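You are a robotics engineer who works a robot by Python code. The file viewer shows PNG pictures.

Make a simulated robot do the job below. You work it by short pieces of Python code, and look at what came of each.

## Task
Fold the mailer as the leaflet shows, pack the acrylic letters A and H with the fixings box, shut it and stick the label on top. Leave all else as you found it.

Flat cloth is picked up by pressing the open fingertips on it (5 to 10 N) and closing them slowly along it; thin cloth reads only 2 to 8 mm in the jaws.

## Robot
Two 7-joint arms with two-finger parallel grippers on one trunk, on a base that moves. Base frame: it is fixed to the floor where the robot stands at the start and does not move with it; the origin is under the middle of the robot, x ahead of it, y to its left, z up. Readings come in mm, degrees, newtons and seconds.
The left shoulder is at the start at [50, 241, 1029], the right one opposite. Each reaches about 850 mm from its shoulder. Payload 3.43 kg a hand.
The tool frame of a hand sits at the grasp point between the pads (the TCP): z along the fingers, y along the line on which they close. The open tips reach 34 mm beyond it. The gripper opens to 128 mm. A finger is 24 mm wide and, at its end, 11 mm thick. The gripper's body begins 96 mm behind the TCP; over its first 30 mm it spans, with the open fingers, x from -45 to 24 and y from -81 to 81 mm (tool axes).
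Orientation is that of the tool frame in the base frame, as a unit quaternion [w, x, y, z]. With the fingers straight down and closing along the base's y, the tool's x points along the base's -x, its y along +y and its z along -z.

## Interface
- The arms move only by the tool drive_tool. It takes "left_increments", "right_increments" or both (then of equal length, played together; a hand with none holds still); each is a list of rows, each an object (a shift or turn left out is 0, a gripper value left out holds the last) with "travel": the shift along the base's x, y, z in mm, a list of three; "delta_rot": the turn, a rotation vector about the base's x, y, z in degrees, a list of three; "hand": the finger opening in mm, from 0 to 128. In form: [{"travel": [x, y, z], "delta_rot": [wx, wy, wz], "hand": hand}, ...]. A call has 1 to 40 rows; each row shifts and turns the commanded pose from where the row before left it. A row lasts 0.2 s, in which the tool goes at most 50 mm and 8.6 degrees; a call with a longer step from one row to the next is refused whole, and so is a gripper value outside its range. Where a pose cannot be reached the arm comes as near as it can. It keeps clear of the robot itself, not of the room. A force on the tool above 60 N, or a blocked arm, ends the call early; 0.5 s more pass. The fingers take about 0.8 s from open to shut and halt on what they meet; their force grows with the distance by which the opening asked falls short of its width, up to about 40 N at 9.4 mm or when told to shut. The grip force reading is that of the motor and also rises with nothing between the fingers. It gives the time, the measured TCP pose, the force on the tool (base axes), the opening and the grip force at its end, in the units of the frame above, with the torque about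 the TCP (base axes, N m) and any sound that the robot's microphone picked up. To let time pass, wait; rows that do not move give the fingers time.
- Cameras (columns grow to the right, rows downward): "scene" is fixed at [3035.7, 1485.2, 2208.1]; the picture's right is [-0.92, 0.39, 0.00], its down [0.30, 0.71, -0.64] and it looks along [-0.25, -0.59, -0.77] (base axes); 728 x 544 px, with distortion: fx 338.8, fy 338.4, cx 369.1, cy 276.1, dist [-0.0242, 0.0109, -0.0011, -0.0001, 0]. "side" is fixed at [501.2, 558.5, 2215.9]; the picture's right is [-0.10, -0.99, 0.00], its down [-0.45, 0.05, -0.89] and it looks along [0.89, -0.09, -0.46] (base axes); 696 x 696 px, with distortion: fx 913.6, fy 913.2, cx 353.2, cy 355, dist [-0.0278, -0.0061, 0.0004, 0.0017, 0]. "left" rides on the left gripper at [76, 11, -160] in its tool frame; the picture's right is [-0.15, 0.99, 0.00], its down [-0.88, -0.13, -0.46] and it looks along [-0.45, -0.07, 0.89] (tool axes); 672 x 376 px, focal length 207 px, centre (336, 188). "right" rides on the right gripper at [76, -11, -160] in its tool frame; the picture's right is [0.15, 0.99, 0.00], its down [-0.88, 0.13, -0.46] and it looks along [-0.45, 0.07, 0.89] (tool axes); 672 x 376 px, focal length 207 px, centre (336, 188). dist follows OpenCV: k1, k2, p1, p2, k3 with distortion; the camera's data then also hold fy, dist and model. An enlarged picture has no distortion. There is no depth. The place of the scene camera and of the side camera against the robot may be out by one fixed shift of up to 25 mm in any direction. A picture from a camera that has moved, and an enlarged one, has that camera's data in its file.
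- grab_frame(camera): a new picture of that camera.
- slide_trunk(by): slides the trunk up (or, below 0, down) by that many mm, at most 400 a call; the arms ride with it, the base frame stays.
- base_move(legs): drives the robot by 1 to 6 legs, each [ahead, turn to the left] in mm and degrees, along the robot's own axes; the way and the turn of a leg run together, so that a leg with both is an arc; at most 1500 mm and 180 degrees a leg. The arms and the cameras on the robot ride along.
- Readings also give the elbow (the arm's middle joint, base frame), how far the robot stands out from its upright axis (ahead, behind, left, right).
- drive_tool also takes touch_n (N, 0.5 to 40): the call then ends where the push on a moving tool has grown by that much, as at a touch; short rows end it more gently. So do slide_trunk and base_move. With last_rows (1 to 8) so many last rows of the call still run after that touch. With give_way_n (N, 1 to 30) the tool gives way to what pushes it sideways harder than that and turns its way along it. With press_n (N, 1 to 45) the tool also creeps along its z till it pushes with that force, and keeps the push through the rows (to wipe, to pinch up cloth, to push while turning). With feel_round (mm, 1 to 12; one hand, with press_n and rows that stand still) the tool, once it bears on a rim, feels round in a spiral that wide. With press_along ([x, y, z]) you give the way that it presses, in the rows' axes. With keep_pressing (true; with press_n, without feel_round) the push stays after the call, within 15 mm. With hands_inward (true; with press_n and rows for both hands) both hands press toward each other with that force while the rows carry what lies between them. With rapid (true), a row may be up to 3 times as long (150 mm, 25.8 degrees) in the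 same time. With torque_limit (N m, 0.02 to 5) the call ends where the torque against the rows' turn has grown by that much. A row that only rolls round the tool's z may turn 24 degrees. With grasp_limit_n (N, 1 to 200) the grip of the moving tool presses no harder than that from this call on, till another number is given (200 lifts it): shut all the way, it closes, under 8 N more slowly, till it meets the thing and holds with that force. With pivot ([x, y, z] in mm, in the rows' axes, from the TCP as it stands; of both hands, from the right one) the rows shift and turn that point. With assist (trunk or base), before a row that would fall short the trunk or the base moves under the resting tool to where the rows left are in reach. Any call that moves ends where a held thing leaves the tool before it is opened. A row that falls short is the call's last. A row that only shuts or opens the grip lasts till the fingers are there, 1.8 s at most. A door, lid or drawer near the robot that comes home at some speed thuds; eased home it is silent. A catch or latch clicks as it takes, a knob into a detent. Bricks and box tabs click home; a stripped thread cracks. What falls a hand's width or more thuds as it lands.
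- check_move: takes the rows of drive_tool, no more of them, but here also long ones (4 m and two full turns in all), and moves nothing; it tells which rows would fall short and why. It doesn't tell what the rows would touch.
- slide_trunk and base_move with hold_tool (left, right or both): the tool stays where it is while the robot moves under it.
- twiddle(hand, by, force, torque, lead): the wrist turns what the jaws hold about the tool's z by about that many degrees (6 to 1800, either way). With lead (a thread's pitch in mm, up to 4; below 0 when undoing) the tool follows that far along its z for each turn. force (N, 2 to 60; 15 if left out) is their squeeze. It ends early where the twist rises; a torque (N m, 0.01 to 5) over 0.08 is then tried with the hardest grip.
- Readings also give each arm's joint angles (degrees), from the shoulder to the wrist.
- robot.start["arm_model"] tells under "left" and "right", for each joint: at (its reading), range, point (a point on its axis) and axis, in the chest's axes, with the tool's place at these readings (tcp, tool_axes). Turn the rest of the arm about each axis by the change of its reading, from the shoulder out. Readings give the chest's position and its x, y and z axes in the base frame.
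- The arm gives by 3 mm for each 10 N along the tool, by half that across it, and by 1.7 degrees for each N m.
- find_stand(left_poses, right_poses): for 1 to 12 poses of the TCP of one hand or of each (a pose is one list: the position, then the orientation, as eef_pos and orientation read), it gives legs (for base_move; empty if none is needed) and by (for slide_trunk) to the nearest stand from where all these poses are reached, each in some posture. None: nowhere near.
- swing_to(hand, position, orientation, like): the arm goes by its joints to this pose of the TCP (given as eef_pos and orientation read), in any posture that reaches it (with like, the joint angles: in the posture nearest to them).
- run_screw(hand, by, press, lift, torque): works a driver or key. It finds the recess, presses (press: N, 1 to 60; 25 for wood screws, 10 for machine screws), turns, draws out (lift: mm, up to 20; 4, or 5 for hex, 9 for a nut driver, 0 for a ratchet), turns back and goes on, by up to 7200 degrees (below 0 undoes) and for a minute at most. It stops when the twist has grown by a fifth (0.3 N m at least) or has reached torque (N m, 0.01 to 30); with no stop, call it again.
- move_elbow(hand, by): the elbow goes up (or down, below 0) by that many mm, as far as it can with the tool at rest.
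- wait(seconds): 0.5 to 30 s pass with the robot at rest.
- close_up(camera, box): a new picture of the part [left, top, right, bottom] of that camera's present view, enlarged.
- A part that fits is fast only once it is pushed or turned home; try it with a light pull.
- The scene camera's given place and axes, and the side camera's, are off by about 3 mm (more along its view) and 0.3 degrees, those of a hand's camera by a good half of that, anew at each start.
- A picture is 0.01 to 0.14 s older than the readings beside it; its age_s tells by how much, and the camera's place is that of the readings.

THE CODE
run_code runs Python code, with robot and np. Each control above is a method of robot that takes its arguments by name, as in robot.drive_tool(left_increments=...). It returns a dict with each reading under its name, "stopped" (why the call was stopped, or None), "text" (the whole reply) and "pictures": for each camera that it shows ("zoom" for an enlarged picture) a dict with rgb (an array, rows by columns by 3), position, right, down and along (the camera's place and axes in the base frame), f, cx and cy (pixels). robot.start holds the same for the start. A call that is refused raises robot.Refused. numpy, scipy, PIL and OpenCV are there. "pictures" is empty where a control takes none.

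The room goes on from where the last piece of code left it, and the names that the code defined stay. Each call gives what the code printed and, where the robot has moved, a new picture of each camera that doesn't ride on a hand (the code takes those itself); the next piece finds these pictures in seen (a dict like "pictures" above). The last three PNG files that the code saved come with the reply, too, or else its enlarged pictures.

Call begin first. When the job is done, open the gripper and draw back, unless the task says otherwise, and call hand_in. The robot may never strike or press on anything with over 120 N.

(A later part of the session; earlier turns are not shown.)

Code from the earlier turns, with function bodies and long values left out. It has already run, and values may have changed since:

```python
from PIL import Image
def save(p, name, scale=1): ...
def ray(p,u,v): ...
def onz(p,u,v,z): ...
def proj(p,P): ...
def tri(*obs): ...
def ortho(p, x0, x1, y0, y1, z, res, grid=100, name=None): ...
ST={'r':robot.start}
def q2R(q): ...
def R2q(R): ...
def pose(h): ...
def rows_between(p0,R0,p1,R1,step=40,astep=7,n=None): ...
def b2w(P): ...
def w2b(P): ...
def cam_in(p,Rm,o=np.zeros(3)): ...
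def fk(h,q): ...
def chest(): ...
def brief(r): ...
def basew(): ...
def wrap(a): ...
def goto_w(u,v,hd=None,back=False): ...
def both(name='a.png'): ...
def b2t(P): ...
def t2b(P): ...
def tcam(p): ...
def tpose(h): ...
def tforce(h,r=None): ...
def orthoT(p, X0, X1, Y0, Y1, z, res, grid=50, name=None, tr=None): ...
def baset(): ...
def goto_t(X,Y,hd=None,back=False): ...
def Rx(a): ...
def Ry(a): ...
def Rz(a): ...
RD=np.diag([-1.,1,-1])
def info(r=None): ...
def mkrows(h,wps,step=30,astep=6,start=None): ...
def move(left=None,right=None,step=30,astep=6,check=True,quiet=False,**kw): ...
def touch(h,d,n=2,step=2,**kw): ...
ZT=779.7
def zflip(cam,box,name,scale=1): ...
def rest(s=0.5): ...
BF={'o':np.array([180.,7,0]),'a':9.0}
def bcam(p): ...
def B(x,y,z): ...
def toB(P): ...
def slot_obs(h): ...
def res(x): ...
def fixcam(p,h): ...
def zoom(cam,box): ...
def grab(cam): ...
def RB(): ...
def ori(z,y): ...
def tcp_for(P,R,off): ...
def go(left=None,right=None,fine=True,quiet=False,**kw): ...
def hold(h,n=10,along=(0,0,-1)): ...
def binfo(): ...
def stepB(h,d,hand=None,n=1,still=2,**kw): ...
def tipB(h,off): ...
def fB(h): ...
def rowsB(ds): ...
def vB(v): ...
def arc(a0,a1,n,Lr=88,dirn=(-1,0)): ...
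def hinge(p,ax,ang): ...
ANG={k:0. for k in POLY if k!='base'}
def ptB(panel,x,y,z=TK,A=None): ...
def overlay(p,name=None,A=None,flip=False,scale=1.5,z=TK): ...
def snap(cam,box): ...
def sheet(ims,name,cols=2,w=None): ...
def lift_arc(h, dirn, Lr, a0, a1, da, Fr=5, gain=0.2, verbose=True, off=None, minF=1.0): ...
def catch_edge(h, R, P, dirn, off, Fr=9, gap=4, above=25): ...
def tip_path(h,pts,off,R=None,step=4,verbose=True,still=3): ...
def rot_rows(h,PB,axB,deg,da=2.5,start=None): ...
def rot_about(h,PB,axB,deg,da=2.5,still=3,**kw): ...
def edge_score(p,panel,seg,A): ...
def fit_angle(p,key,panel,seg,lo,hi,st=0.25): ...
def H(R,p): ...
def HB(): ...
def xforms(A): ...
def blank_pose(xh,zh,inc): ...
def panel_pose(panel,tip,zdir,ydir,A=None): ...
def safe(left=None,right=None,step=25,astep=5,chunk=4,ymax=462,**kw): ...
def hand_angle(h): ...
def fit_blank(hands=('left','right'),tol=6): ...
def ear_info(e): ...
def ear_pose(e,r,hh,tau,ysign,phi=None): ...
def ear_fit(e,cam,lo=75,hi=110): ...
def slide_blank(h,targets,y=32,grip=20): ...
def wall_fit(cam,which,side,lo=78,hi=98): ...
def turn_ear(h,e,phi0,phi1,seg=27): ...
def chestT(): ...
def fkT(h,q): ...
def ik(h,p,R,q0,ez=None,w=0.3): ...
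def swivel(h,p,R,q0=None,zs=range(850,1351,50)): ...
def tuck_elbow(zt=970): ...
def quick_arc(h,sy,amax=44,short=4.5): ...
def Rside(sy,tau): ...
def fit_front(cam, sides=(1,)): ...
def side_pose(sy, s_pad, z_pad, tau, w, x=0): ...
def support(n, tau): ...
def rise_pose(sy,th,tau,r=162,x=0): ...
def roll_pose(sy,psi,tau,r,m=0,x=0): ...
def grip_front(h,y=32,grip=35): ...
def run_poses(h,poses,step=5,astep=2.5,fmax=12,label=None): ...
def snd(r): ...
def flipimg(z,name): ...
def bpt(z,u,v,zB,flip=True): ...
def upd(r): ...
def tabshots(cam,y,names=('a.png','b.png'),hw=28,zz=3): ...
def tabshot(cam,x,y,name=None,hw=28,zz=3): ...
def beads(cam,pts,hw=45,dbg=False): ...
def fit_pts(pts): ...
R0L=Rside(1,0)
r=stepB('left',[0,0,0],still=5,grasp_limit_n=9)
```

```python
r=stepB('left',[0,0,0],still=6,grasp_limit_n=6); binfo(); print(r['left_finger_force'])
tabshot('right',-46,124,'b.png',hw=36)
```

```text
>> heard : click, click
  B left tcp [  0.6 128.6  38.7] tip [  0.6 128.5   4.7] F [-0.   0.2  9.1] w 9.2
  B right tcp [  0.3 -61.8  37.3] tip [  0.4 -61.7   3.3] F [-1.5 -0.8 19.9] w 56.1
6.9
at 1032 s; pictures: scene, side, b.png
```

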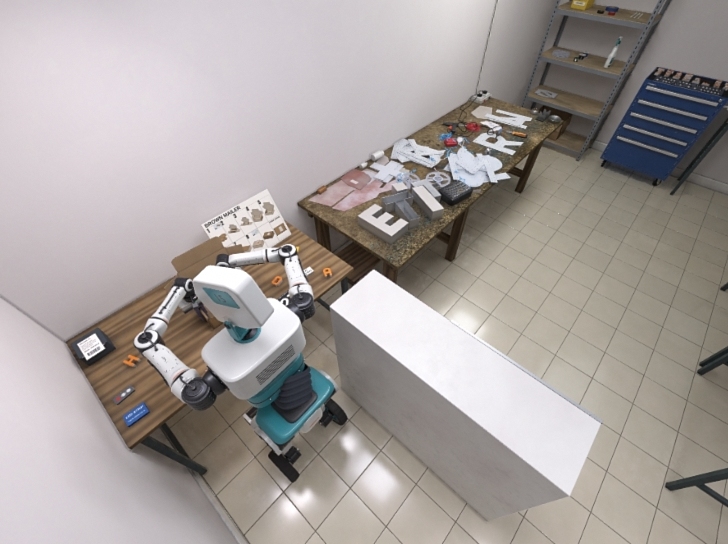

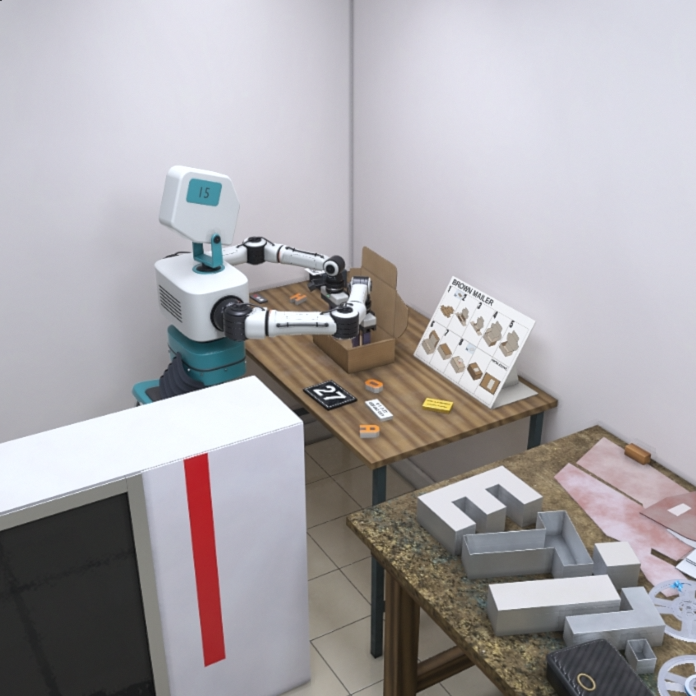

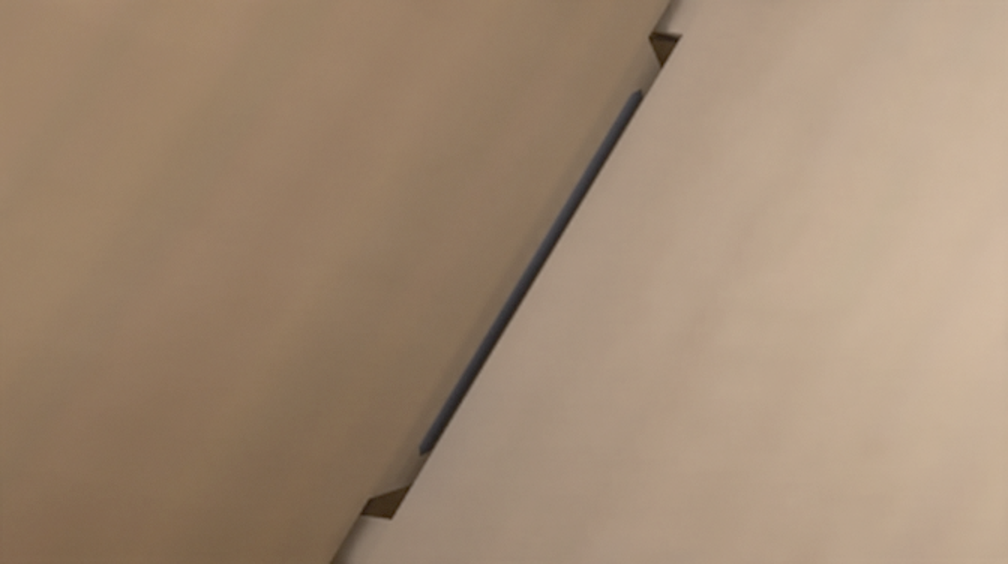

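```python
r=stepB('left',[0,0,4],n=1,still=2); r=stepB('left',[0,0,0],hand=30,still=5,grasp_limit_n=30); binfo()
tabshot('right',-46,124,'a.png',hw=36)
r=stepB('left',[0,0,105],n=6); r=stepB('left',[0,0,0],hand=0,still=5)
go(left=[(B(0,128,100+34),R0L)],step=8,quiet=True)
r=touch('left',[0,0,-12],n=2,step=1.5)
for N in (10,20):
    r=upd(robot.drive_tool(left_increments=[{'travel':[0,0,0]}]*7,press_n=N,press_along=[0,0,-1])); p,R=tpose('left'); print(N,toB(p+R[:,2]*34).round(2),fB('left').round(1))
r=stepB('left',[0,0,35],n=4)
tabshot('right',-46,124,'b.png',hw=36); tabshot('right',46,124,'c.png',hw=36)
```

```text
B left tcp [  0.6 129.3  38.3] tip [  0.6 129.2   4.3] F [0. 0. 0.] w 29.5
  B right tcp [  0.3 -61.8  37.3] tip [  0.4 -61.8   3.3] F [-2.7 -1.  21.3] w 56.1
   >> stopped in row 8 (left hand) : the force on the tool changed by as much as was asked; the commanded pose now lies on the row's line, as far along as the tool got
t=1043.0 stop=stopped in row 8 (left hand): the force on the tool changed by as much as was asked; the commanded pose now lies on the row's line, as far along as the tool got
 left: tcp=[314.1  12.5 906.2] z=[ 0.    0.01 -1.  ] y=[0.05 1.   0.01] F=[-0.1  0.  -0.2] w=0.2 ff=31.5 el=[ 123.  240. 1113.] q=[99, 5, -90, 60, 97, -95, 50]
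 right: tcp=[ 301.9 -179.2  817. ] z=[ 0.  0. -1.] y=[0.05 1.   0.  ] F=[-1.3 -1.5 19.6] w=56.1 ff=0.1 el=[ 109. -408. 1057.] q=[88, 34, -89, 85, -92, 89, -124]
10 [  2.31 130.17  92.1 ] [ 1.3  1.4 10.3]
20 [  2.35 128.35  90.8 ] [-0.3  0.2 20. ]
at 1048 s; pictures: scene, side, a.png, b.png, c.png
```

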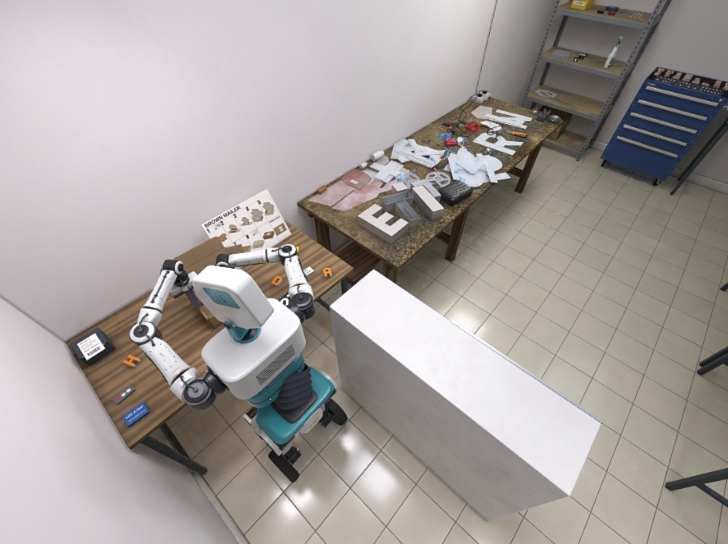

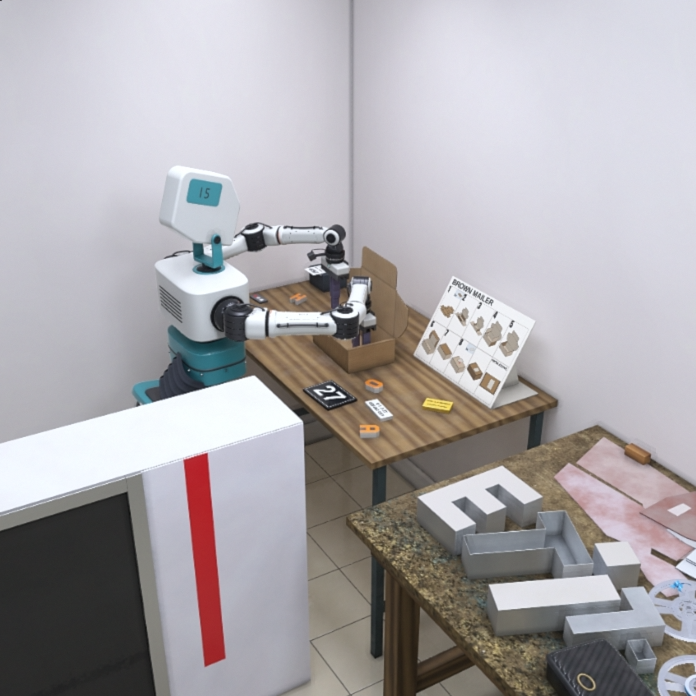

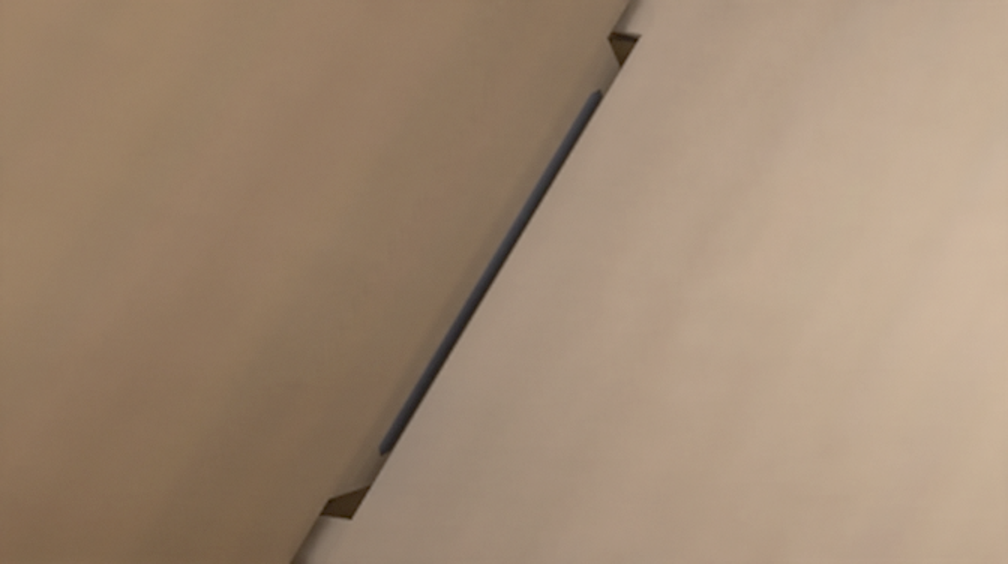

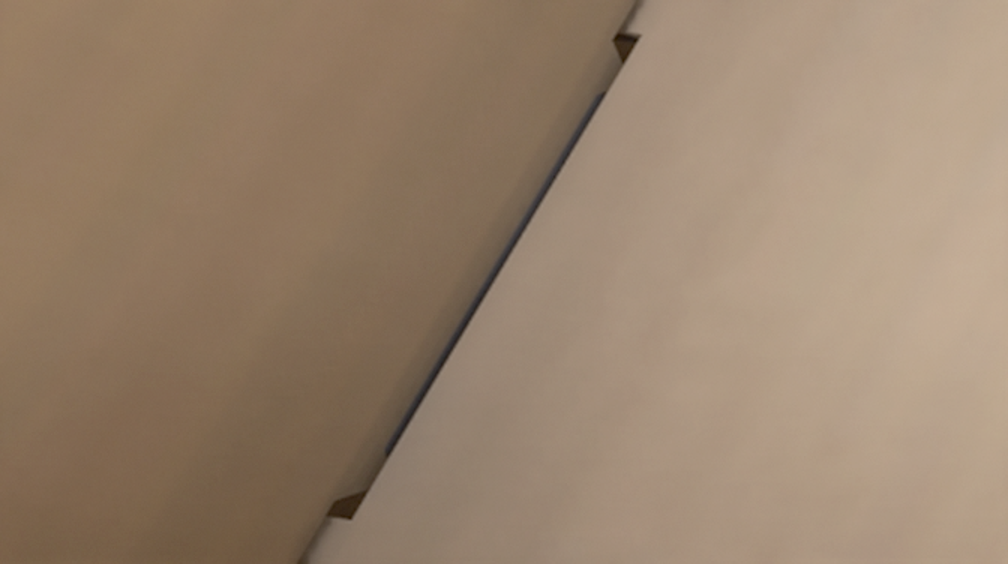

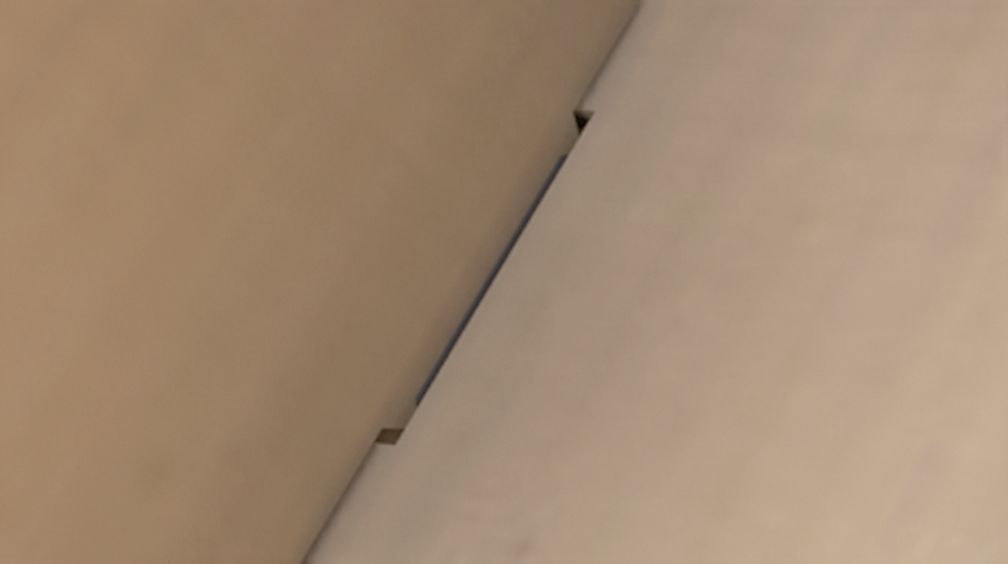

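```python
r=stepB('right',[0,0,25],n=3); r=stepB('right',[0,0,110],n=5)
ANG.update(soL=90,stL=90,siL=90,front=89.3,back=89,feL=90,beL=90,feR=90,beR=90)
safe(right=[(np.array([250,-420,ZT+200.]),RD,60)],left=[(np.array([260,150,ZT+190.]),RD,60)])
z=zoom('side',[410,270,540,410]); Image.fromarray(np.asarray(z['rgb']).astype(np.uint8)).resize((1100,1100),Image.BICUBIC).save('a.png')
flipimg(grab('right'),'b.png'); overlay(zoom('side',[275,235,445,405]),'c.png'); info()
```

```text
t=1055.0 stop=None
 left: tcp=[259.8 149.1 969.4] z=[ 0.   -0.01 -1.  ] y=[ 0.    1.   -0.01] F=[-1.   0.2 -0.6] w=59.9 ff=0.0 el=[  76.  376. 1133.] q=[104, 32, -84, 87, 101, -103, 54]
 right: tcp=[ 248.9 -419.6  980.2] z=[-0.  0. -1.] y=[0. 1. 0.] F=[-0.2 -0.1  0. ] w=59.9 ff=0.1 el=[  -9. -527. 1107.] q=[103, 64, -80, 87, -85, 112, -153]
at 1055 s; pictures: scene, side, a.png, b.png, c.png
```

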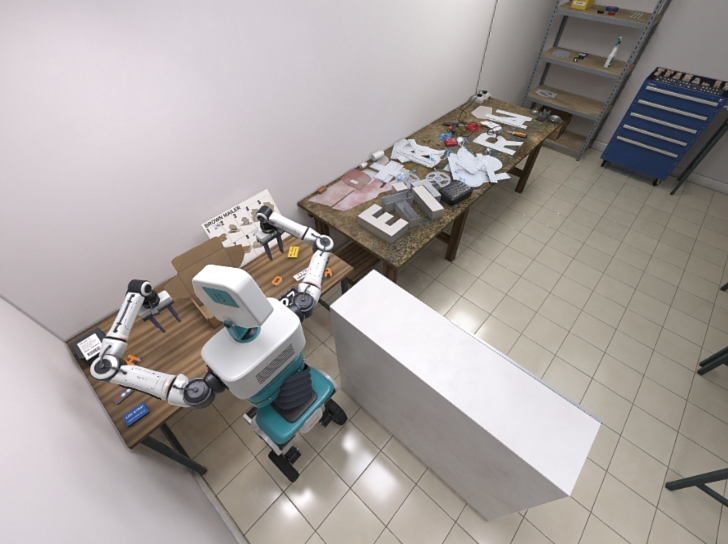

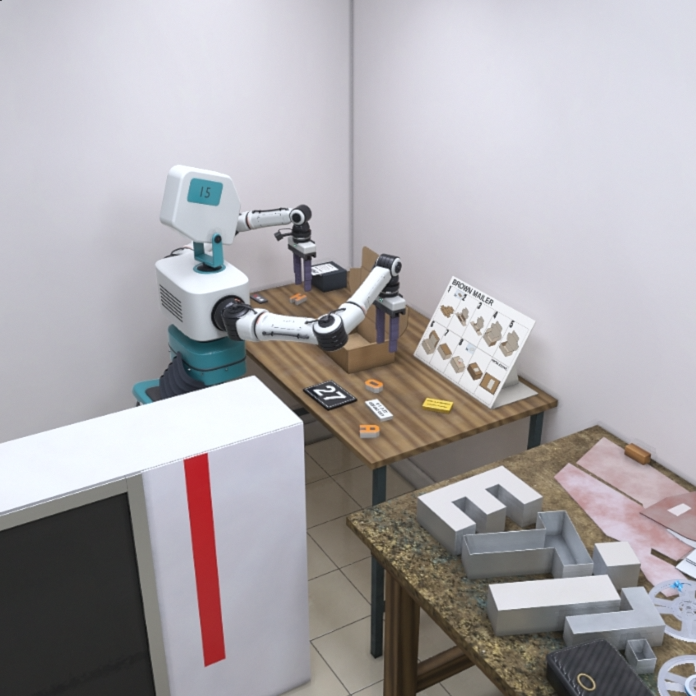

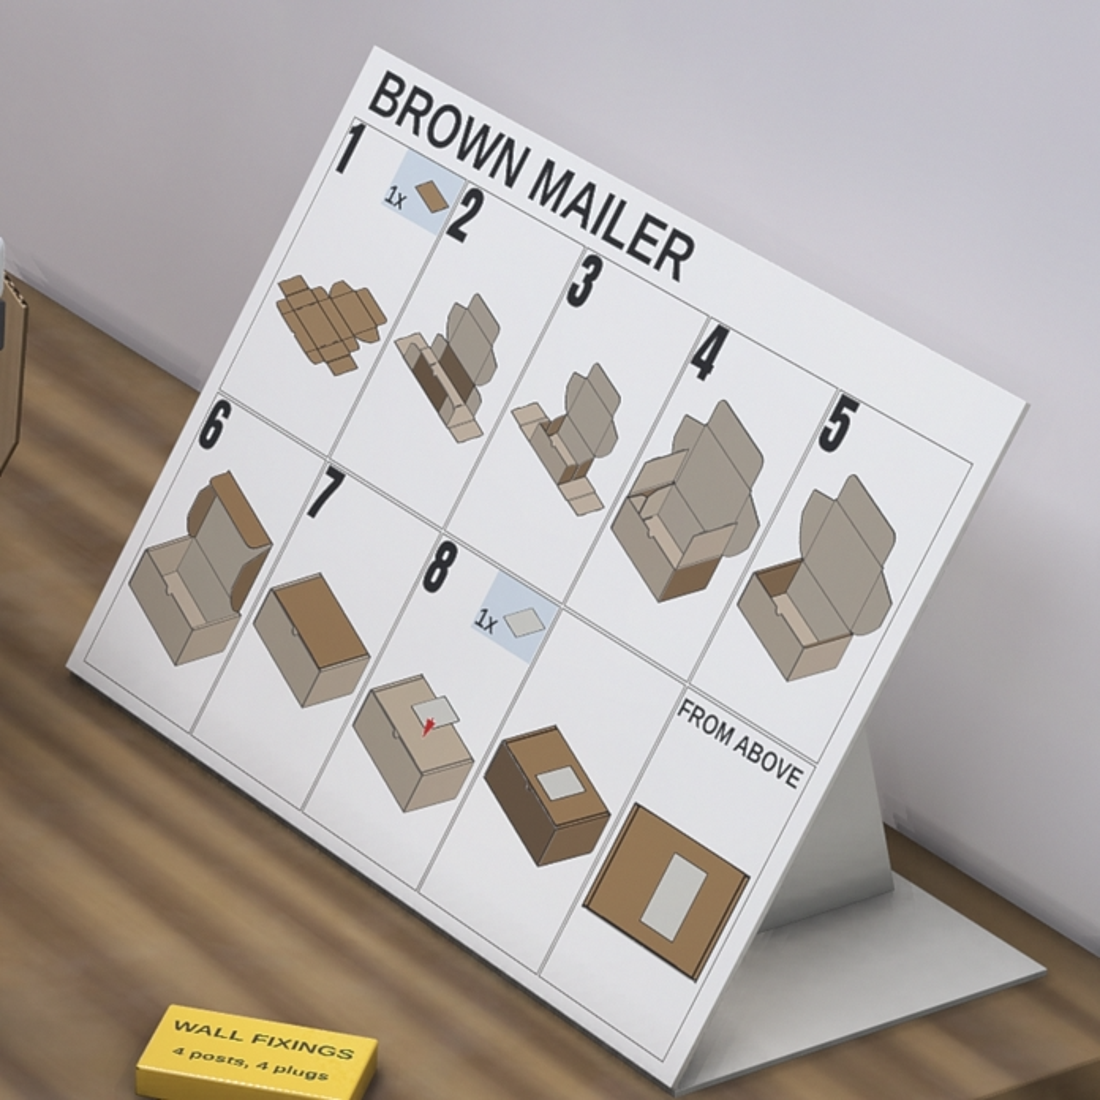

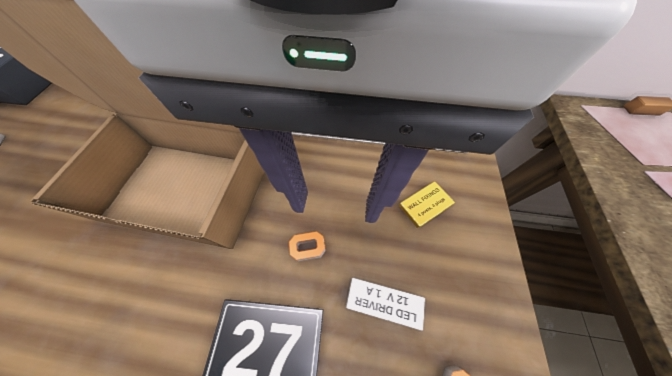

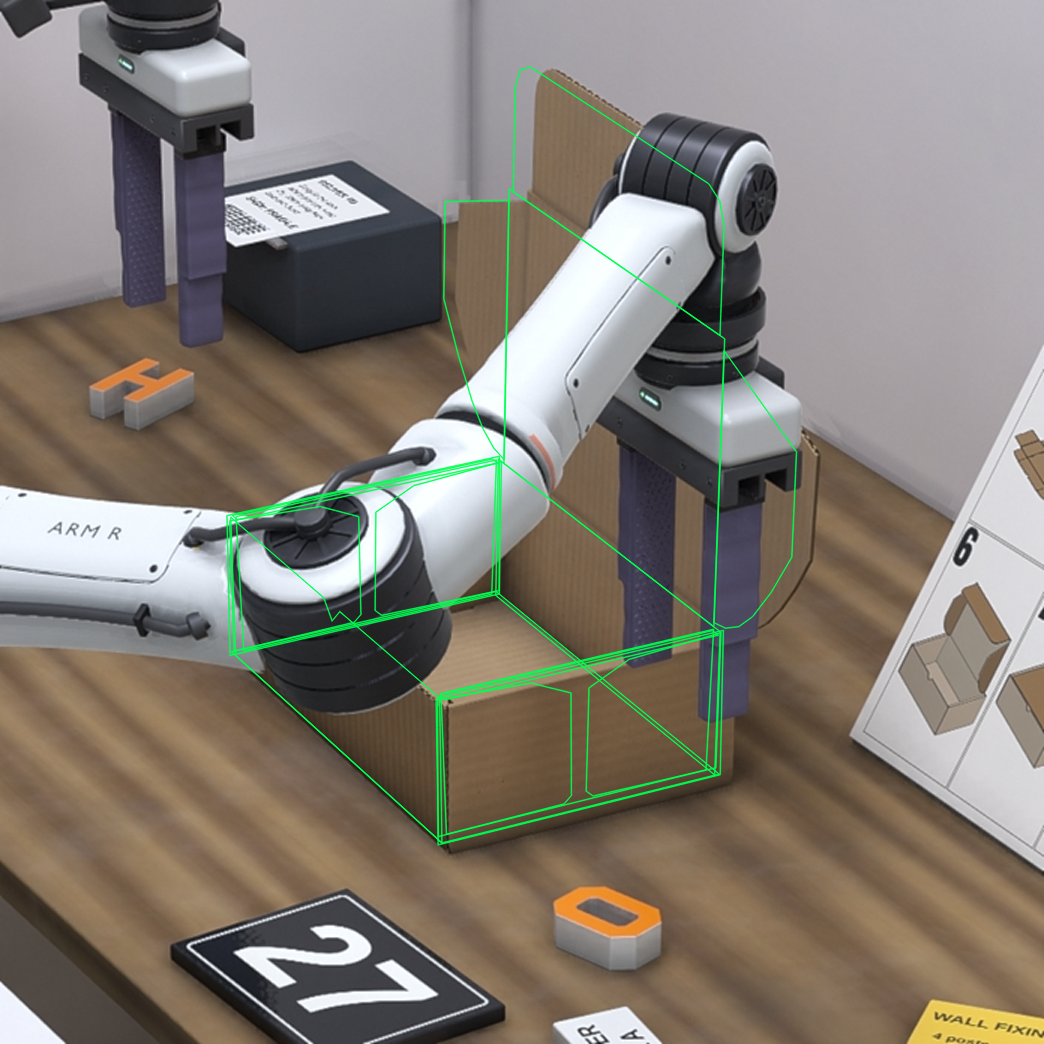

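```python
ANG.update(back=89,lid=-2)
def tuck_pose(beta,g=50,r=38,y=72):
    A=dict(ANG); A['tuck']=beta; c,s=np.cos(np.radians(g)),np.sin(np.radians(g))
    return panel_pose('tuck',(345+r,y),(-c,-s,0),(0,0,-1),A)
def wing_pose(sy,th,lid=None,g=33,u=100,d=52):
    A=dict(ANG); k='wL' if sy>0 else 'wR'; A[k]=th
    if lid is not None: A['lid']=lid
    c,s=np.cos(np.radians(g)),np.sin(np.radians(g))
    return panel_pose(k,(174.5+u,sy*(122.5+d)),(-c,-sy*s,0),(0,0,-1),A)
def chain(h,poses,q0=None,ez=None,lab=None):
    q=np.array(ST['r'][h+'_joint angles']) if q0 is None else q0
    for i,(p,R) in enumerate(poses):
        q,e,el=ik(h,p,R,q,ez,0.02); print('  ',h[0],lab[i] if lab else i,'e',round(e,1),'wrist',(p-R[:,2]*236).round(),'el',el.round(),'q',q.round())
    return q
BF0=dict(o=BF['o'].copy(),a=BF['a'])
BF['o']=np.array([255,-25,0.]); BF['a']=0
for g in(50,65):
    print('tuck',g); L=[0,27,54,81,108]; chain('left',[tuck_pose(b,g) for b in L],ez=1100,lab=L)
L=[0,24,48,72,96]
print('wings'); ql=chain('left',[wing_pose(1,t) for t in L],ez=1100,lab=L); qr=chain('right',[wing_pose(-1,t) for t in L],q0=np.array([100,50,-80,80,-85,100,-40.]),ez=1100,lab=L)
BF['o']=np.array([365,-25,0.])
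L=[(60,-2),(96,-2),(96,15),(96,30),(96,42)]
print('close'); chain('left',[wing_pose(1,*t) for t in L],q0=ql,ez=1100,lab=L); chain('right',[wing_pose(-1,*t) for t in L],q0=qr,ez=1100,lab=L)
BF.update(BF0)
```

```text
tuck 50
   l 0 e 0.0 wrist [ 363.  254. 1251.] el [ 109.  313. 1100.] q [  94.   18.  -48.   45.  108. -100.  -53.]
   l 27 e 0.0 wrist [ 266.  254. 1233.] el [  52.  417. 1100.] q [ 96.  41. -68.  84. 117. -68. -59.]
   l 54 e 0.0 wrist [ 188.  254. 1172.] el [  -7.  471. 1100.] q [ 99.  56. -82. 109. 107. -38. -66.]
   l 81 e 0.0 wrist [ 145.  254. 1083.] el [ -39.  491. 1097.] q [ 102.   63. -101.  122.   46.   -7.  -32.]
   l 108 e 0.0 wrist [148. 254. 985.] el [ -17.  478. 1100.] q [ 104.   57. -123.  119.   99.   33. -113.]
tuck 65
   l 0 e 0.0 wrist [ 360.  292. 1191.] el [  85.  370. 1099.] q [ 95.  30. -73.  53. 142. -82. -62.]
   l 27 e 0.0 wrist [ 290.  292. 1178.] el [  37.  433. 1100.] q [ 97.  45. -81.  80. 144. -59. -81.]
   l 54 e 0.0 wrist [ 234.  292. 1135.] el [  -6.  470. 1100.] q [ 100.   55.  -91.   98.  150.  -37. -109.]
   l 81 e 0.0 wrist [ 203.  292. 1071.] el [ -26.  486. 1066.] q [  89.   61.  -88.  107.  164.  -22. -154.]
   l 108 e 0.2 wrist [ 205.  292. 1000.] el [-38. 453. 926.] q [  44.   50.  -41.  105.  139.  -30. -172.]
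wings
   l 0 e 0.0 wrist [ 360.  297. 1195.] el [  84.  370. 1100.] q [ 96.  30. -72.  52. 113. -98. -62.]
   l 24 e 0.0 wrist [ 279.  279. 1199.] el [  39.  431. 1100.] q [ 97.  44. -76.  82. 110. -82. -27.]
   l 48 e 0.0 wrist [ 212.  231. 1203.] el [  27.  444. 1100.] q [ 97.  48. -74. 101.  95. -79.  11.]
   l 72 e 0.0 wrist [ 171.  159. 1205.] el [  53.  415. 1100.] q [ 96.  40. -71. 109.  80. -89.  48.]
   l 96 e 0.0 wrist [ 162.   77. 1205.] el [  95.  350. 1100.] q [  95.   26.  -70.  106.   70. -105.   76.]
   r 0 e 0.0 wrist [ 360. -347. 1195.] el [  90. -438. 1100.] q [ 96.  40. -75.  61. -64.  96. -59.]
   r 24 e 0.0 wrist [ 279. -329. 1199.] el [  45. -490. 1100.] q [ 98.  53. -78.  88. -69.  82. -25.]
   r 48 e 0.0 wrist [ 212. -281. 1203.] el [  34. -500. 1100.] q [ 98.  55. -75. 105. -84.  79.  13.]
   r 72 e 0.0 wrist [ 171. -209. 1205.] el [  65. -470. 1100.] q [ 97.  47. -71. 114. -99.  90.  50.]
   r 96 e 0.0 wrist [ 162. -127. 1205.] el [ 110. -403. 1100.] q [  96.   33.  -70.  110. -108.  107.   79.]
close
   l (60, -2) e 0.0 wrist [ 298.  197. 1204.] el [  80.  377. 1100.] q [ 96.  32. -73.  77.  85. -80.  13.]
   l (96, -2) e 0.0 wrist [ 272.   77. 1205.] el [ 111.  307. 1100.] q [ 95.  18. -72.  78.  64. -96.  58.]
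   l (96, 15) e 0.0 wrist [ 182.   77. 1138.] el [  90.  360. 1100.] q [ 96.  28. -84. 106.  52. -88.  80.]
   l (96, 30) e 0.0 wrist [ 122.   77. 1059.] el [  83.  372. 1100.] q [ 98.  31. -99. 120.  31. -86. 100.]
   l (96, 42) e 0.0 wrist [ 89.  77. 986.] el [  92.  355. 1100.] q [  98.   27. -115.  125.   12.  -91.  117.]
   r (60, -2) e 0.0 wrist [ 298. -247. 1204.] el [  90. -438. 1100.] q [ 96.  40. -74.  83. -95.  81.  16.]
   r (96, -2) e 0.0 wrist [ 272. -127. 1205.] el [ 126. -367. 1100.] q [  95.   25.  -72.   84. -115.   98.   62.]
   r (96, 15) e 0.0 wrist [ 182. -127. 1138.] el [ 104. -415. 1100.] q [  97.   35.  -85.  111. -128.   90.   82.]
   r (96, 30) e 0.0 wrist [ 122. -127. 1059.] el [  99. -424. 1100.] q [  98.   37. -100.  125. -149.   89.  102.]
   r (96, 42) e 0.1 wrist [  89. -127.  986.] el [ 112. -382. 1143.] q [ 108.   28. -126.  129. -164.   92.  128.]
at 1055 s; pictures: none, as the robot has not moved
```

```python
for (X,Y,a),g in [((280,-118,-3),50),((280,-118,-3),62),((295,-118,5),60)]:
    BF['o']=np.array([X,Y,0.]); BF['a']=a
    for ez in (1020,1200):
        print('tuck',X,Y,a,g,ez); L=[0,27,54,81,108]; chain('left',[tuck_pose(b,g) for b in L],ez=ez,lab=L)
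BF.update(BF0)
```

```text
tuck 280 -118 -3 50 1020
   l 0 e 5.2 wrist [ 402.  155. 1251.] el [ 111.  188. 1158.] q [104.  -6. -40.   8.  94. -99. -68.]
   l 27 e 0.0 wrist [ 305.  160. 1233.] el [ 119.  263. 1020.] q [ 78.   8. -27.  71.  77. -92. -57.]
   l 54 e 0.0 wrist [ 227.  164. 1172.] el [  79.  376. 1020.] q [ 78.  31. -53.  98.  83. -55. -59.]
   l 81 e 0.0 wrist [ 185.  166. 1083.] el [  43.  424. 1020.] q [ 77.  43. -71. 112.  55. -23. -51.]
   l 108 e 0.0 wrist [187. 166. 985.] el [  41.  426. 1019.] q [ 79.  43. -91. 110. -67. -19.  44.]
tuck 280 -118 -3 50 1200
   l 0 e 5.2 wrist [ 402.  155. 1251.] el [ 110.  187. 1159.] q [106.  -5. -70.   7. 124. -98. -69.]
   l 27 e 0.0 wrist [ 305.  160. 1233.] el [  68.  341. 1199.] q [ 118.   25. -107.   71.  150.  -51.  -75.]
   l 54 e 0.0 wrist [ 227.  164. 1172.] el [  35.  393. 1200.] q [ 122.   36. -114.   98.  134.  -18.  -79.]
   l 81 e 0.0 wrist [ 185.  166. 1083.] el [  32.  397. 1200.] q [ 123.   36. -128.  112.  132.   18. -101.]
   l 108 e 0.0 wrist [187. 166. 985.] el [  69.  340. 1200.] q [ 120.   23. -147.  109.  118.   57. -107.]
tuck 280 -118 -3 62 1020
   l 0 e 0.1 wrist [ 402.  186. 1204.] el [ 125.  204. 1088.] q [  90.   -5.   -3.   26.   68. -103.  -63.]
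   l 27 e 0.0 wrist [ 326.  190. 1190.] el [ 109.  308. 1019.] q [ 78.  17. -39.  69. 100. -77. -65.]
   l 54 e 0.0 wrist [ 265.  194. 1143.] el [  71.  387. 1020.] q [ 77.  34. -58.  91. 107. -47. -81.]
   l 81 e 0.0 wrist [ 232.  195. 1074.] el [  44.  423. 1019.] q [  77.   42.  -72.  101.  117.  -20. -114.]
   l 108 e 0.1 wrist [234. 195. 997.] el [ 27. 405. 937.] q [  57.   38.  -58.   99.  138.  -18. -172.]
tuck 280 -118 -3 62 1200
   l 0 e 0.0 wrist [ 402.  186. 1204.] el [ 114.  251. 1146.] q [ 105.    7. -100.   26.  164.  -85.  -72.]
   l 27 e 0.0 wrist [ 326.  190. 1190.] el [  75.  354. 1169.] q [ 112.   27. -106.   69.  164.  -51.  -90.]
   l 54 e 0.0 wrist [ 265.  194. 1143.] el [  49.  402. 1156.] q [ 112.   38. -107.   91.  164.  -26. -116.]
   l 81 e 0.1 wrist [ 232.  195. 1074.] el [  43.  429. 1083.] q [  94.   44.  -95.  101.  164.  -11. -151.]
   l 108 e 0.3 wrist [234. 195. 997.] el [ 27. 405. 938.] q [  57.   38.  -58.   99.  138.  -18. -172.]
tuck 295 -118 5 60 1020
   l 0 e 0.0 wrist [ 374.  196. 1212.] el [ 125.  213. 1045.] q [  82.   -3.   -5.   46.   67. -102.  -50.]
   l 27 e 0.0 wrist [ 295.  189. 1197.] el [ 100.  333. 1019.] q [ 78.  22. -42.  78.  94. -71. -53.]
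   l 54 e 0.0 wrist [ 231.  183. 1148.] el [  64.  398. 1020.] q [ 77.  36. -58.  99.  89. -44. -61.]
   l 81 e 0.0 wrist [ 196.  180. 1075.] el [  38.  430. 1020.] q [ 77.  44. -72. 110.  65. -18. -61.]
   l 108 e 0.0 wrist [198. 181. 995.] el [  36.  432. 1019.] q [ 78.  45. -89. 108. -77. -12.  53.]
tuck 295 -118 5 60 1200
   l 0 e 0.0 wrist [ 374.  196. 1212.] el [  97.  303. 1166.] q [ 110.   17. -105.   46.  164.  -70.  -65.]
   l 27 e 0.0 wrist [ 295.  189. 1197.] el [  53.  368. 1198.] q [ 120.   30. -114.   78.  164.  -40.  -83.]
   l 54 e 0.0 wrist [ 231.  183. 1148.] el [  30.  402. 1196.] q [ 122.   37. -118.   99.  164.  -12. -108.]
   l 81 e 0.0 wrist [ 196.  180. 1075.] el [  31.  399. 1199.] q [ 124.   36. -131.  110.  114.   20.  -83.]
   l 108 e 0.0 wrist [198. 181. 995.] el [  62.  353. 1200.] q [ 121.   26. -146.  108.  112.   52. -104.]
at 1055 s; pictures: none, as the robot has not moved
```

```python
def Rtilt(t,yaw=0): return RB()@Rz(yaw)@Ry(-t)@RD     # tips ahead by t degrees
print(Rtilt(20)[:,2])
def grip_side(h,sy,x=-30,z=40,t=20,grip=25):
    R=Rtilt(t); P=B(x,sy*128.7,z)
    safe(**{h:[(tcp_for(P+[0,0,75],R,[0,0,34]),R,36)]}); go(**{h:[(tcp_for(P,R,[0,0,34]),R)]},step=12,quiet=True); print(fB(h).round(1))
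    stepB(h,[0,0,0],hand=0,still=7,grasp_limit_n=grip); print('w',ST['r'][h+'_gripper_width'],fB(h).round(1))
def slide_held(h,X,Y,a):
    p,R=tpose(h); G=np.linalg.inv(HB())@H(R,p)
    BF['o']=np.array([X,Y,0.]); BF['a']=a; T=HB()@G
    safe(**{h:[(T[:3,3]+[0,0,0.3],T[:3,:3])]},step=8,astep=1.0,chunk=8)
    p,R=tpose(h); T=H(R,p)@np.linalg.inv(G); BF['o']=np.array([T[0,3],T[1,3],0]); BF['a']=np.degrees(np.arctan2(T[1,0],T[0,0])); print(BF,fB(h).round(1))
BF['o']=np.r_[B(0,-1.5,0)[:2],0]
safe(right=[(np.array([240,-280,ZT+190.]),Rtilt(15),36)])
grip_side('right',-1)
slide_held('right',265,-110,0)
overlay(grab('right'),'a.png',flip=True); overlay(zoom('side',[255,225,435,405]),'c.png'); overlay(grab('left'),'b.png',flip=True)
```

```text
[ 0.34 -0.02 -0.94]
[ 0.4  0.8 -1. ]
w 9.1 [-0.4  0.3  0.5]
{'o': array([ 265.79, -110.06,    0.  ]), 'a': np.float64(-0.3099727287586896)} [-0.6 -0.4 -0.4]
at 1067 s; pictures: scene, side, a.png, c.png, b.png
```

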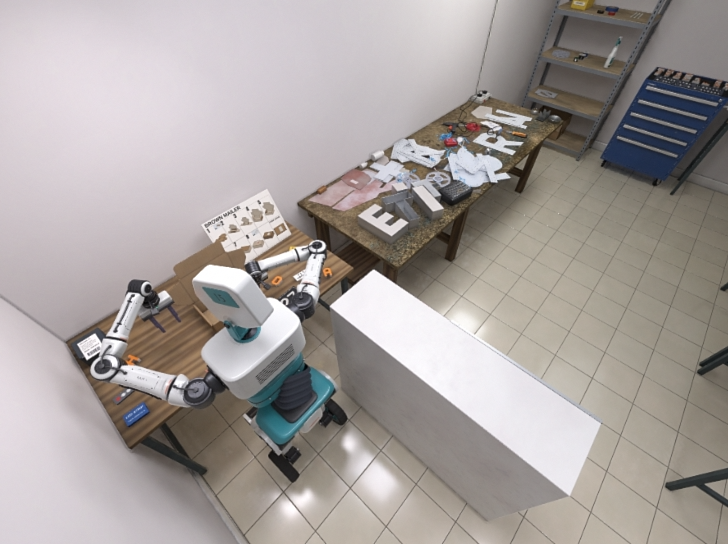

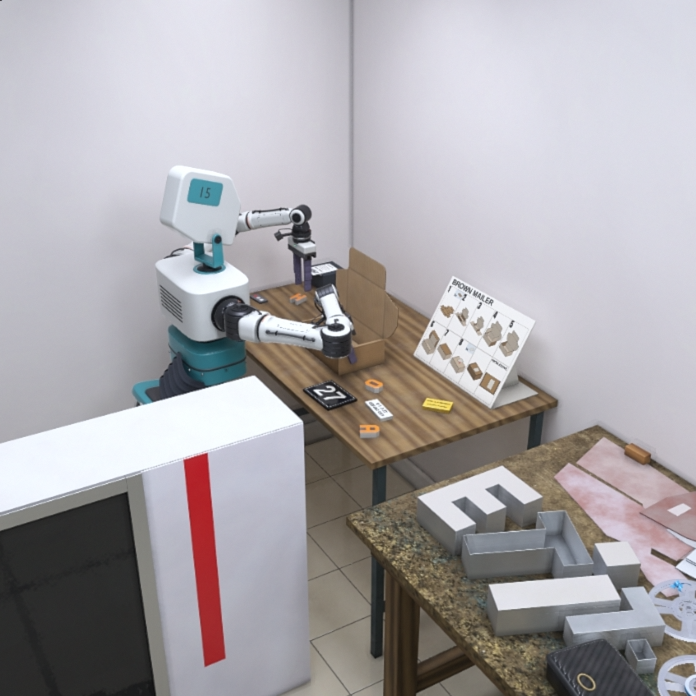

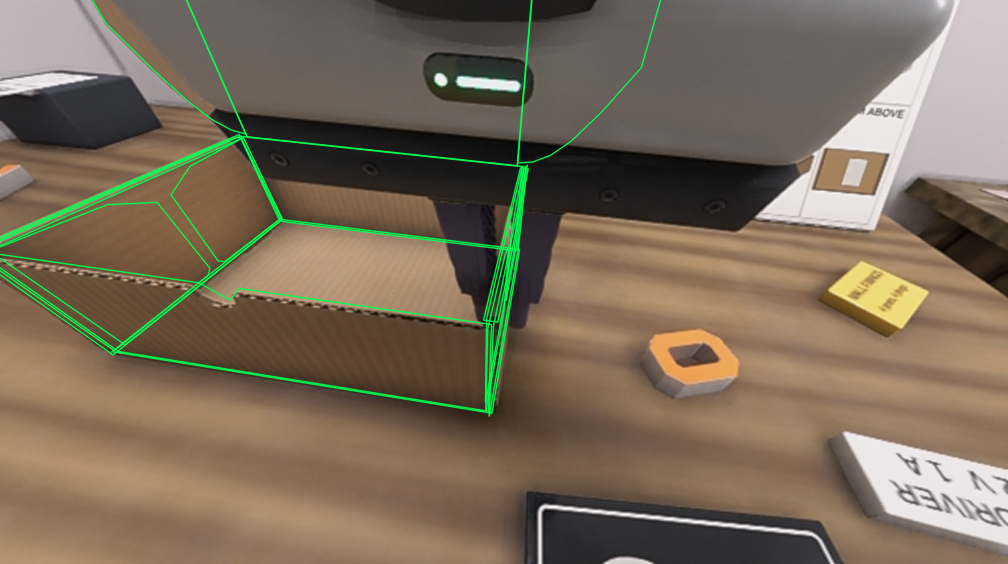

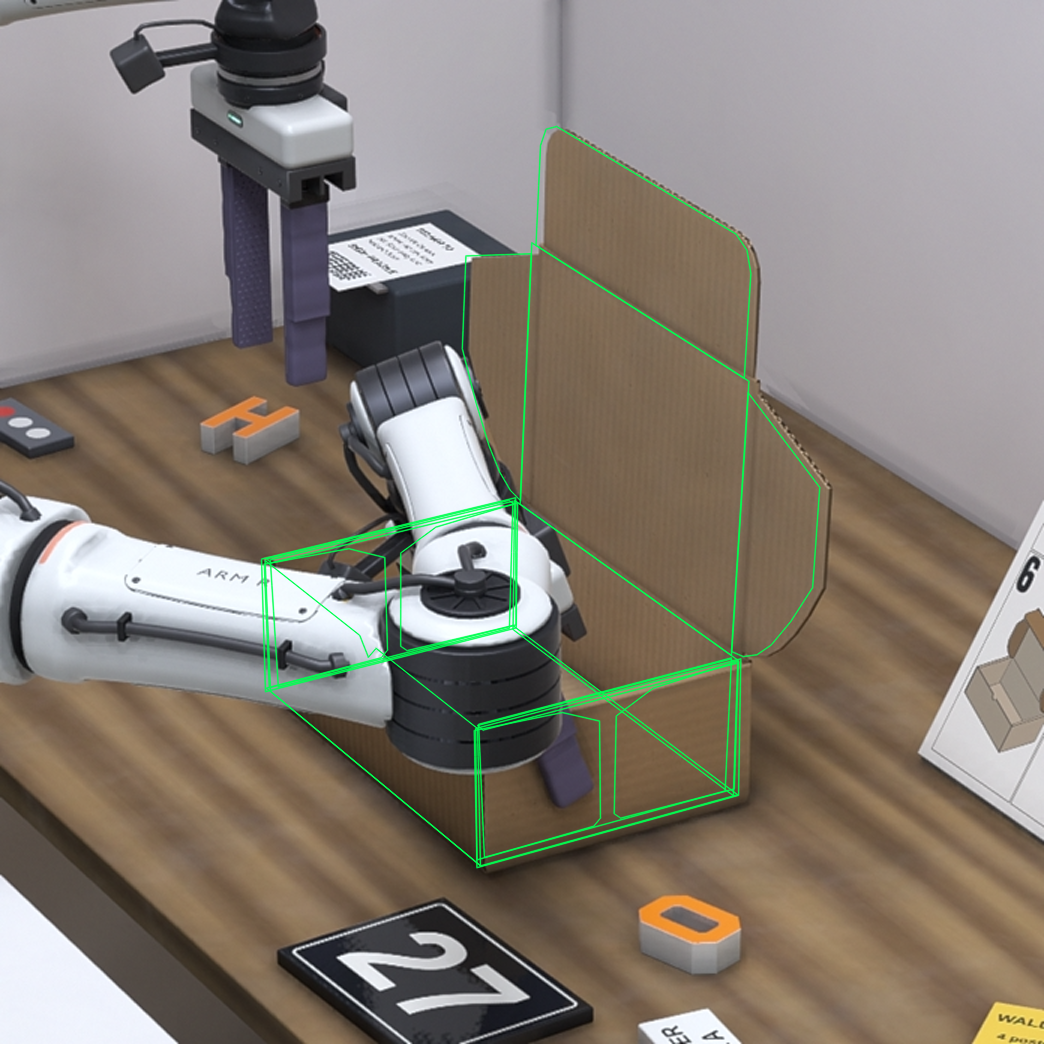

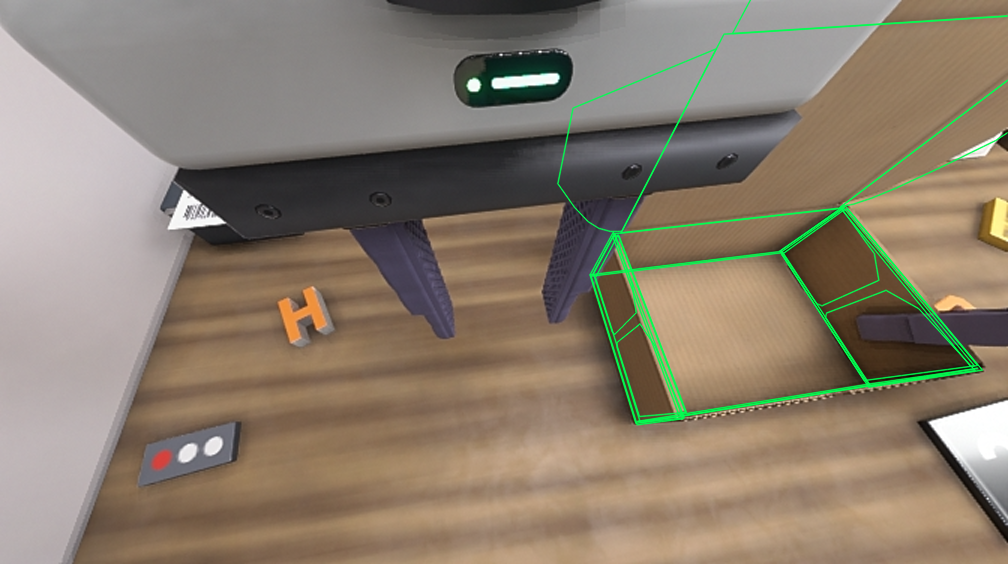

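```python
pg,Rg=tuck_pose(0,45)
safe(left=[(np.array([280,190,ZT+300.]),Rz(-45)@RD,40)])
tuck_elbow(1200)
safe(left=[(pg+RB()@[0,85,0],Rg,40)]); info()
overlay(grab('left'),'a.png',flip=True); z=zoom('left',[230,40,430,230]); overlay(z,'b.png',flip=True)
```

```text
elbow [  49.  358. 1217.] -> [  55.  355. 1205.]
t=1076.6 stop=None
 left: tcp=[ 365.8   69.9 1101. ] z=[-0.04 -0.7  -0.71] y=[ 1.   -0.01 -0.05] F=[-0.2 -0.8 -0.1] w=39.7 ff=0.1 el=[ 105.  295. 1154.] q=[106, 15, -74, 33, 126, -98, -61]
 right: tcp=[ 223.  -239.7  852.8] z=[ 0.34 -0.   -0.94] y=[0.01 1.   0.  ] F=[ 0.1 -0.6 -0.8] w=9.1 ff=24.5 el=[  22. -512. 1065.] q=[90, 60, -88, 127, -108, 85, -109]
at 1077 s; pictures: scene, side, a.png, b.png
```

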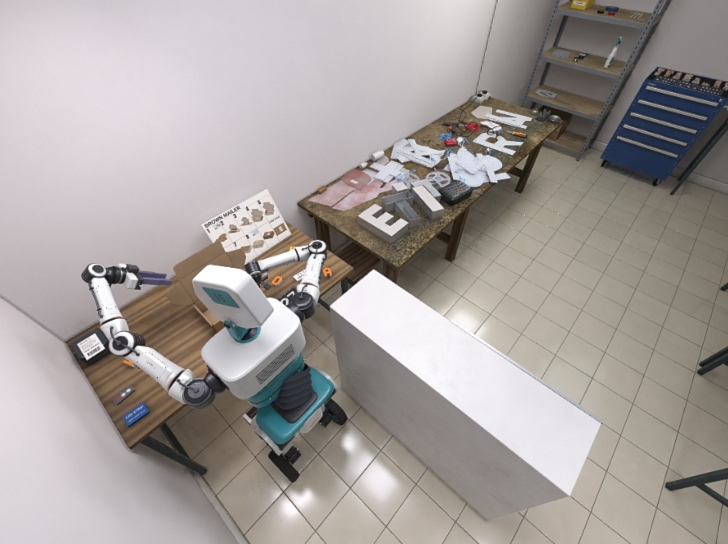

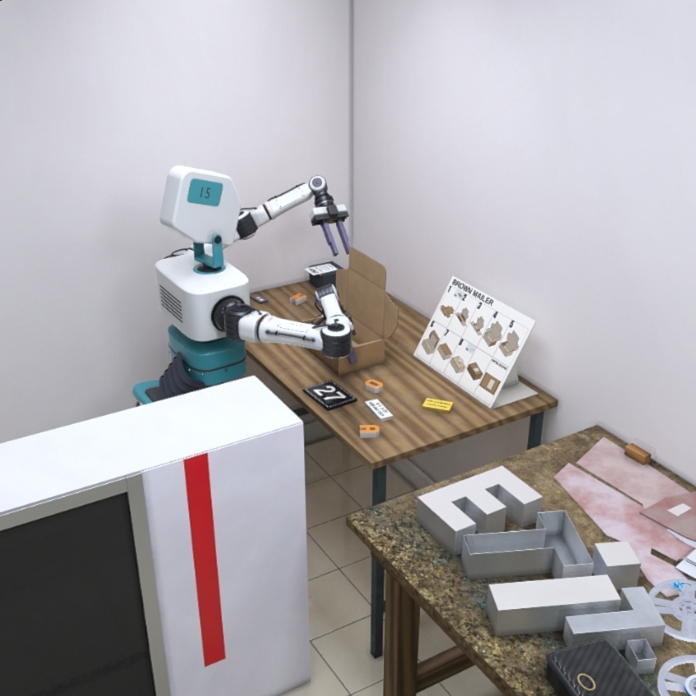

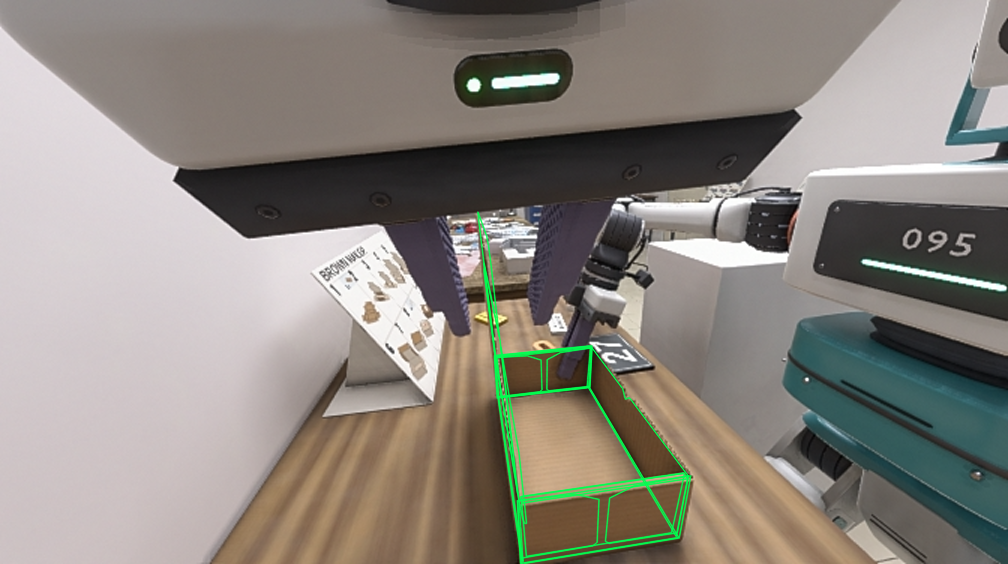

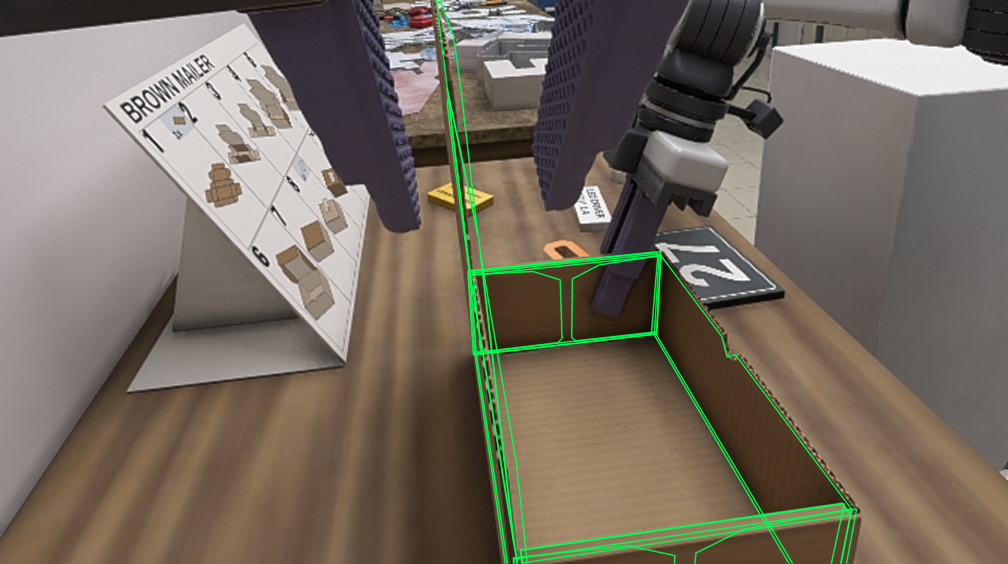

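```python
ANG['lid']=-2.4
pg,Rg=tuck_pose(0,45)
go(left=[(pg,Rg)],step=10,quiet=True); binfo()
stepB('left',[0,0,0],hand=0,still=7,grasp_limit_n=35); binfo()
PC=ptB('lid',345,0,1.4); print(PC)
for k in range(3):
    r=rot_about('left',PC,(0,-1,0),18,da=2); print(fB('right').round(1),np.round(r['left_joint angles']))
    if r['stopped'] or np.linalg.norm(fB('left'))>12: break
ANG['tuck']=54
overlay(zoom('side',[255,205,455,405]),'c.png'); overlay(grab('left'),'a.png',flip=True)
```

```text
B left tcp [103.3  96.9 321.8] tip [101.8  73.  297.7] F [ 0.6 -0.3  0.2] w 39.7
  B right tcp [ -42.  -129.9   73.1] tip [ -30.4 -130.    41.1] F [-0.4  0.3 -0.3] w 9.1
  B left tcp [103.2  96.9 322.5] tip [101.6  73.  298.4] F [-0.2  0.1  0.1] w 2.0
  B right tcp [ -42.  -129.9   73.1] tip [ -30.4 -130.    41.1] F [-0.6  1.4 -0.6] w 9.1
[ 98.15   0.   259.59]
rot 18 F [-0.5 -1.4  0. ] M [ 0.25  0.33 -0.13] w 2.1 el [  95.  326. 1140.] 
[1.4 1.  0.2] [104.  21. -75.  64. 118. -74. -51.]
rot 18 F [-1.3  0.2  1.4] M [ 0.07  0.31 -0.05] w 2.1 el [  75.  376. 1134.] 
[ 2.4 -0.1  0.2] [103.  32. -77.  88. 106. -57. -48.]
rot 18 F [-1.2 -0.1 -0.6] M [ 0.06  0.23 -0.03] w 2.1 el [  53.  410. 1122.] 
[ 0.7  0.2 -0.4] [102.  40. -82. 106.  86. -42. -40.]
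at 1091 s; pictures: scene, side, c.png, a.png
```

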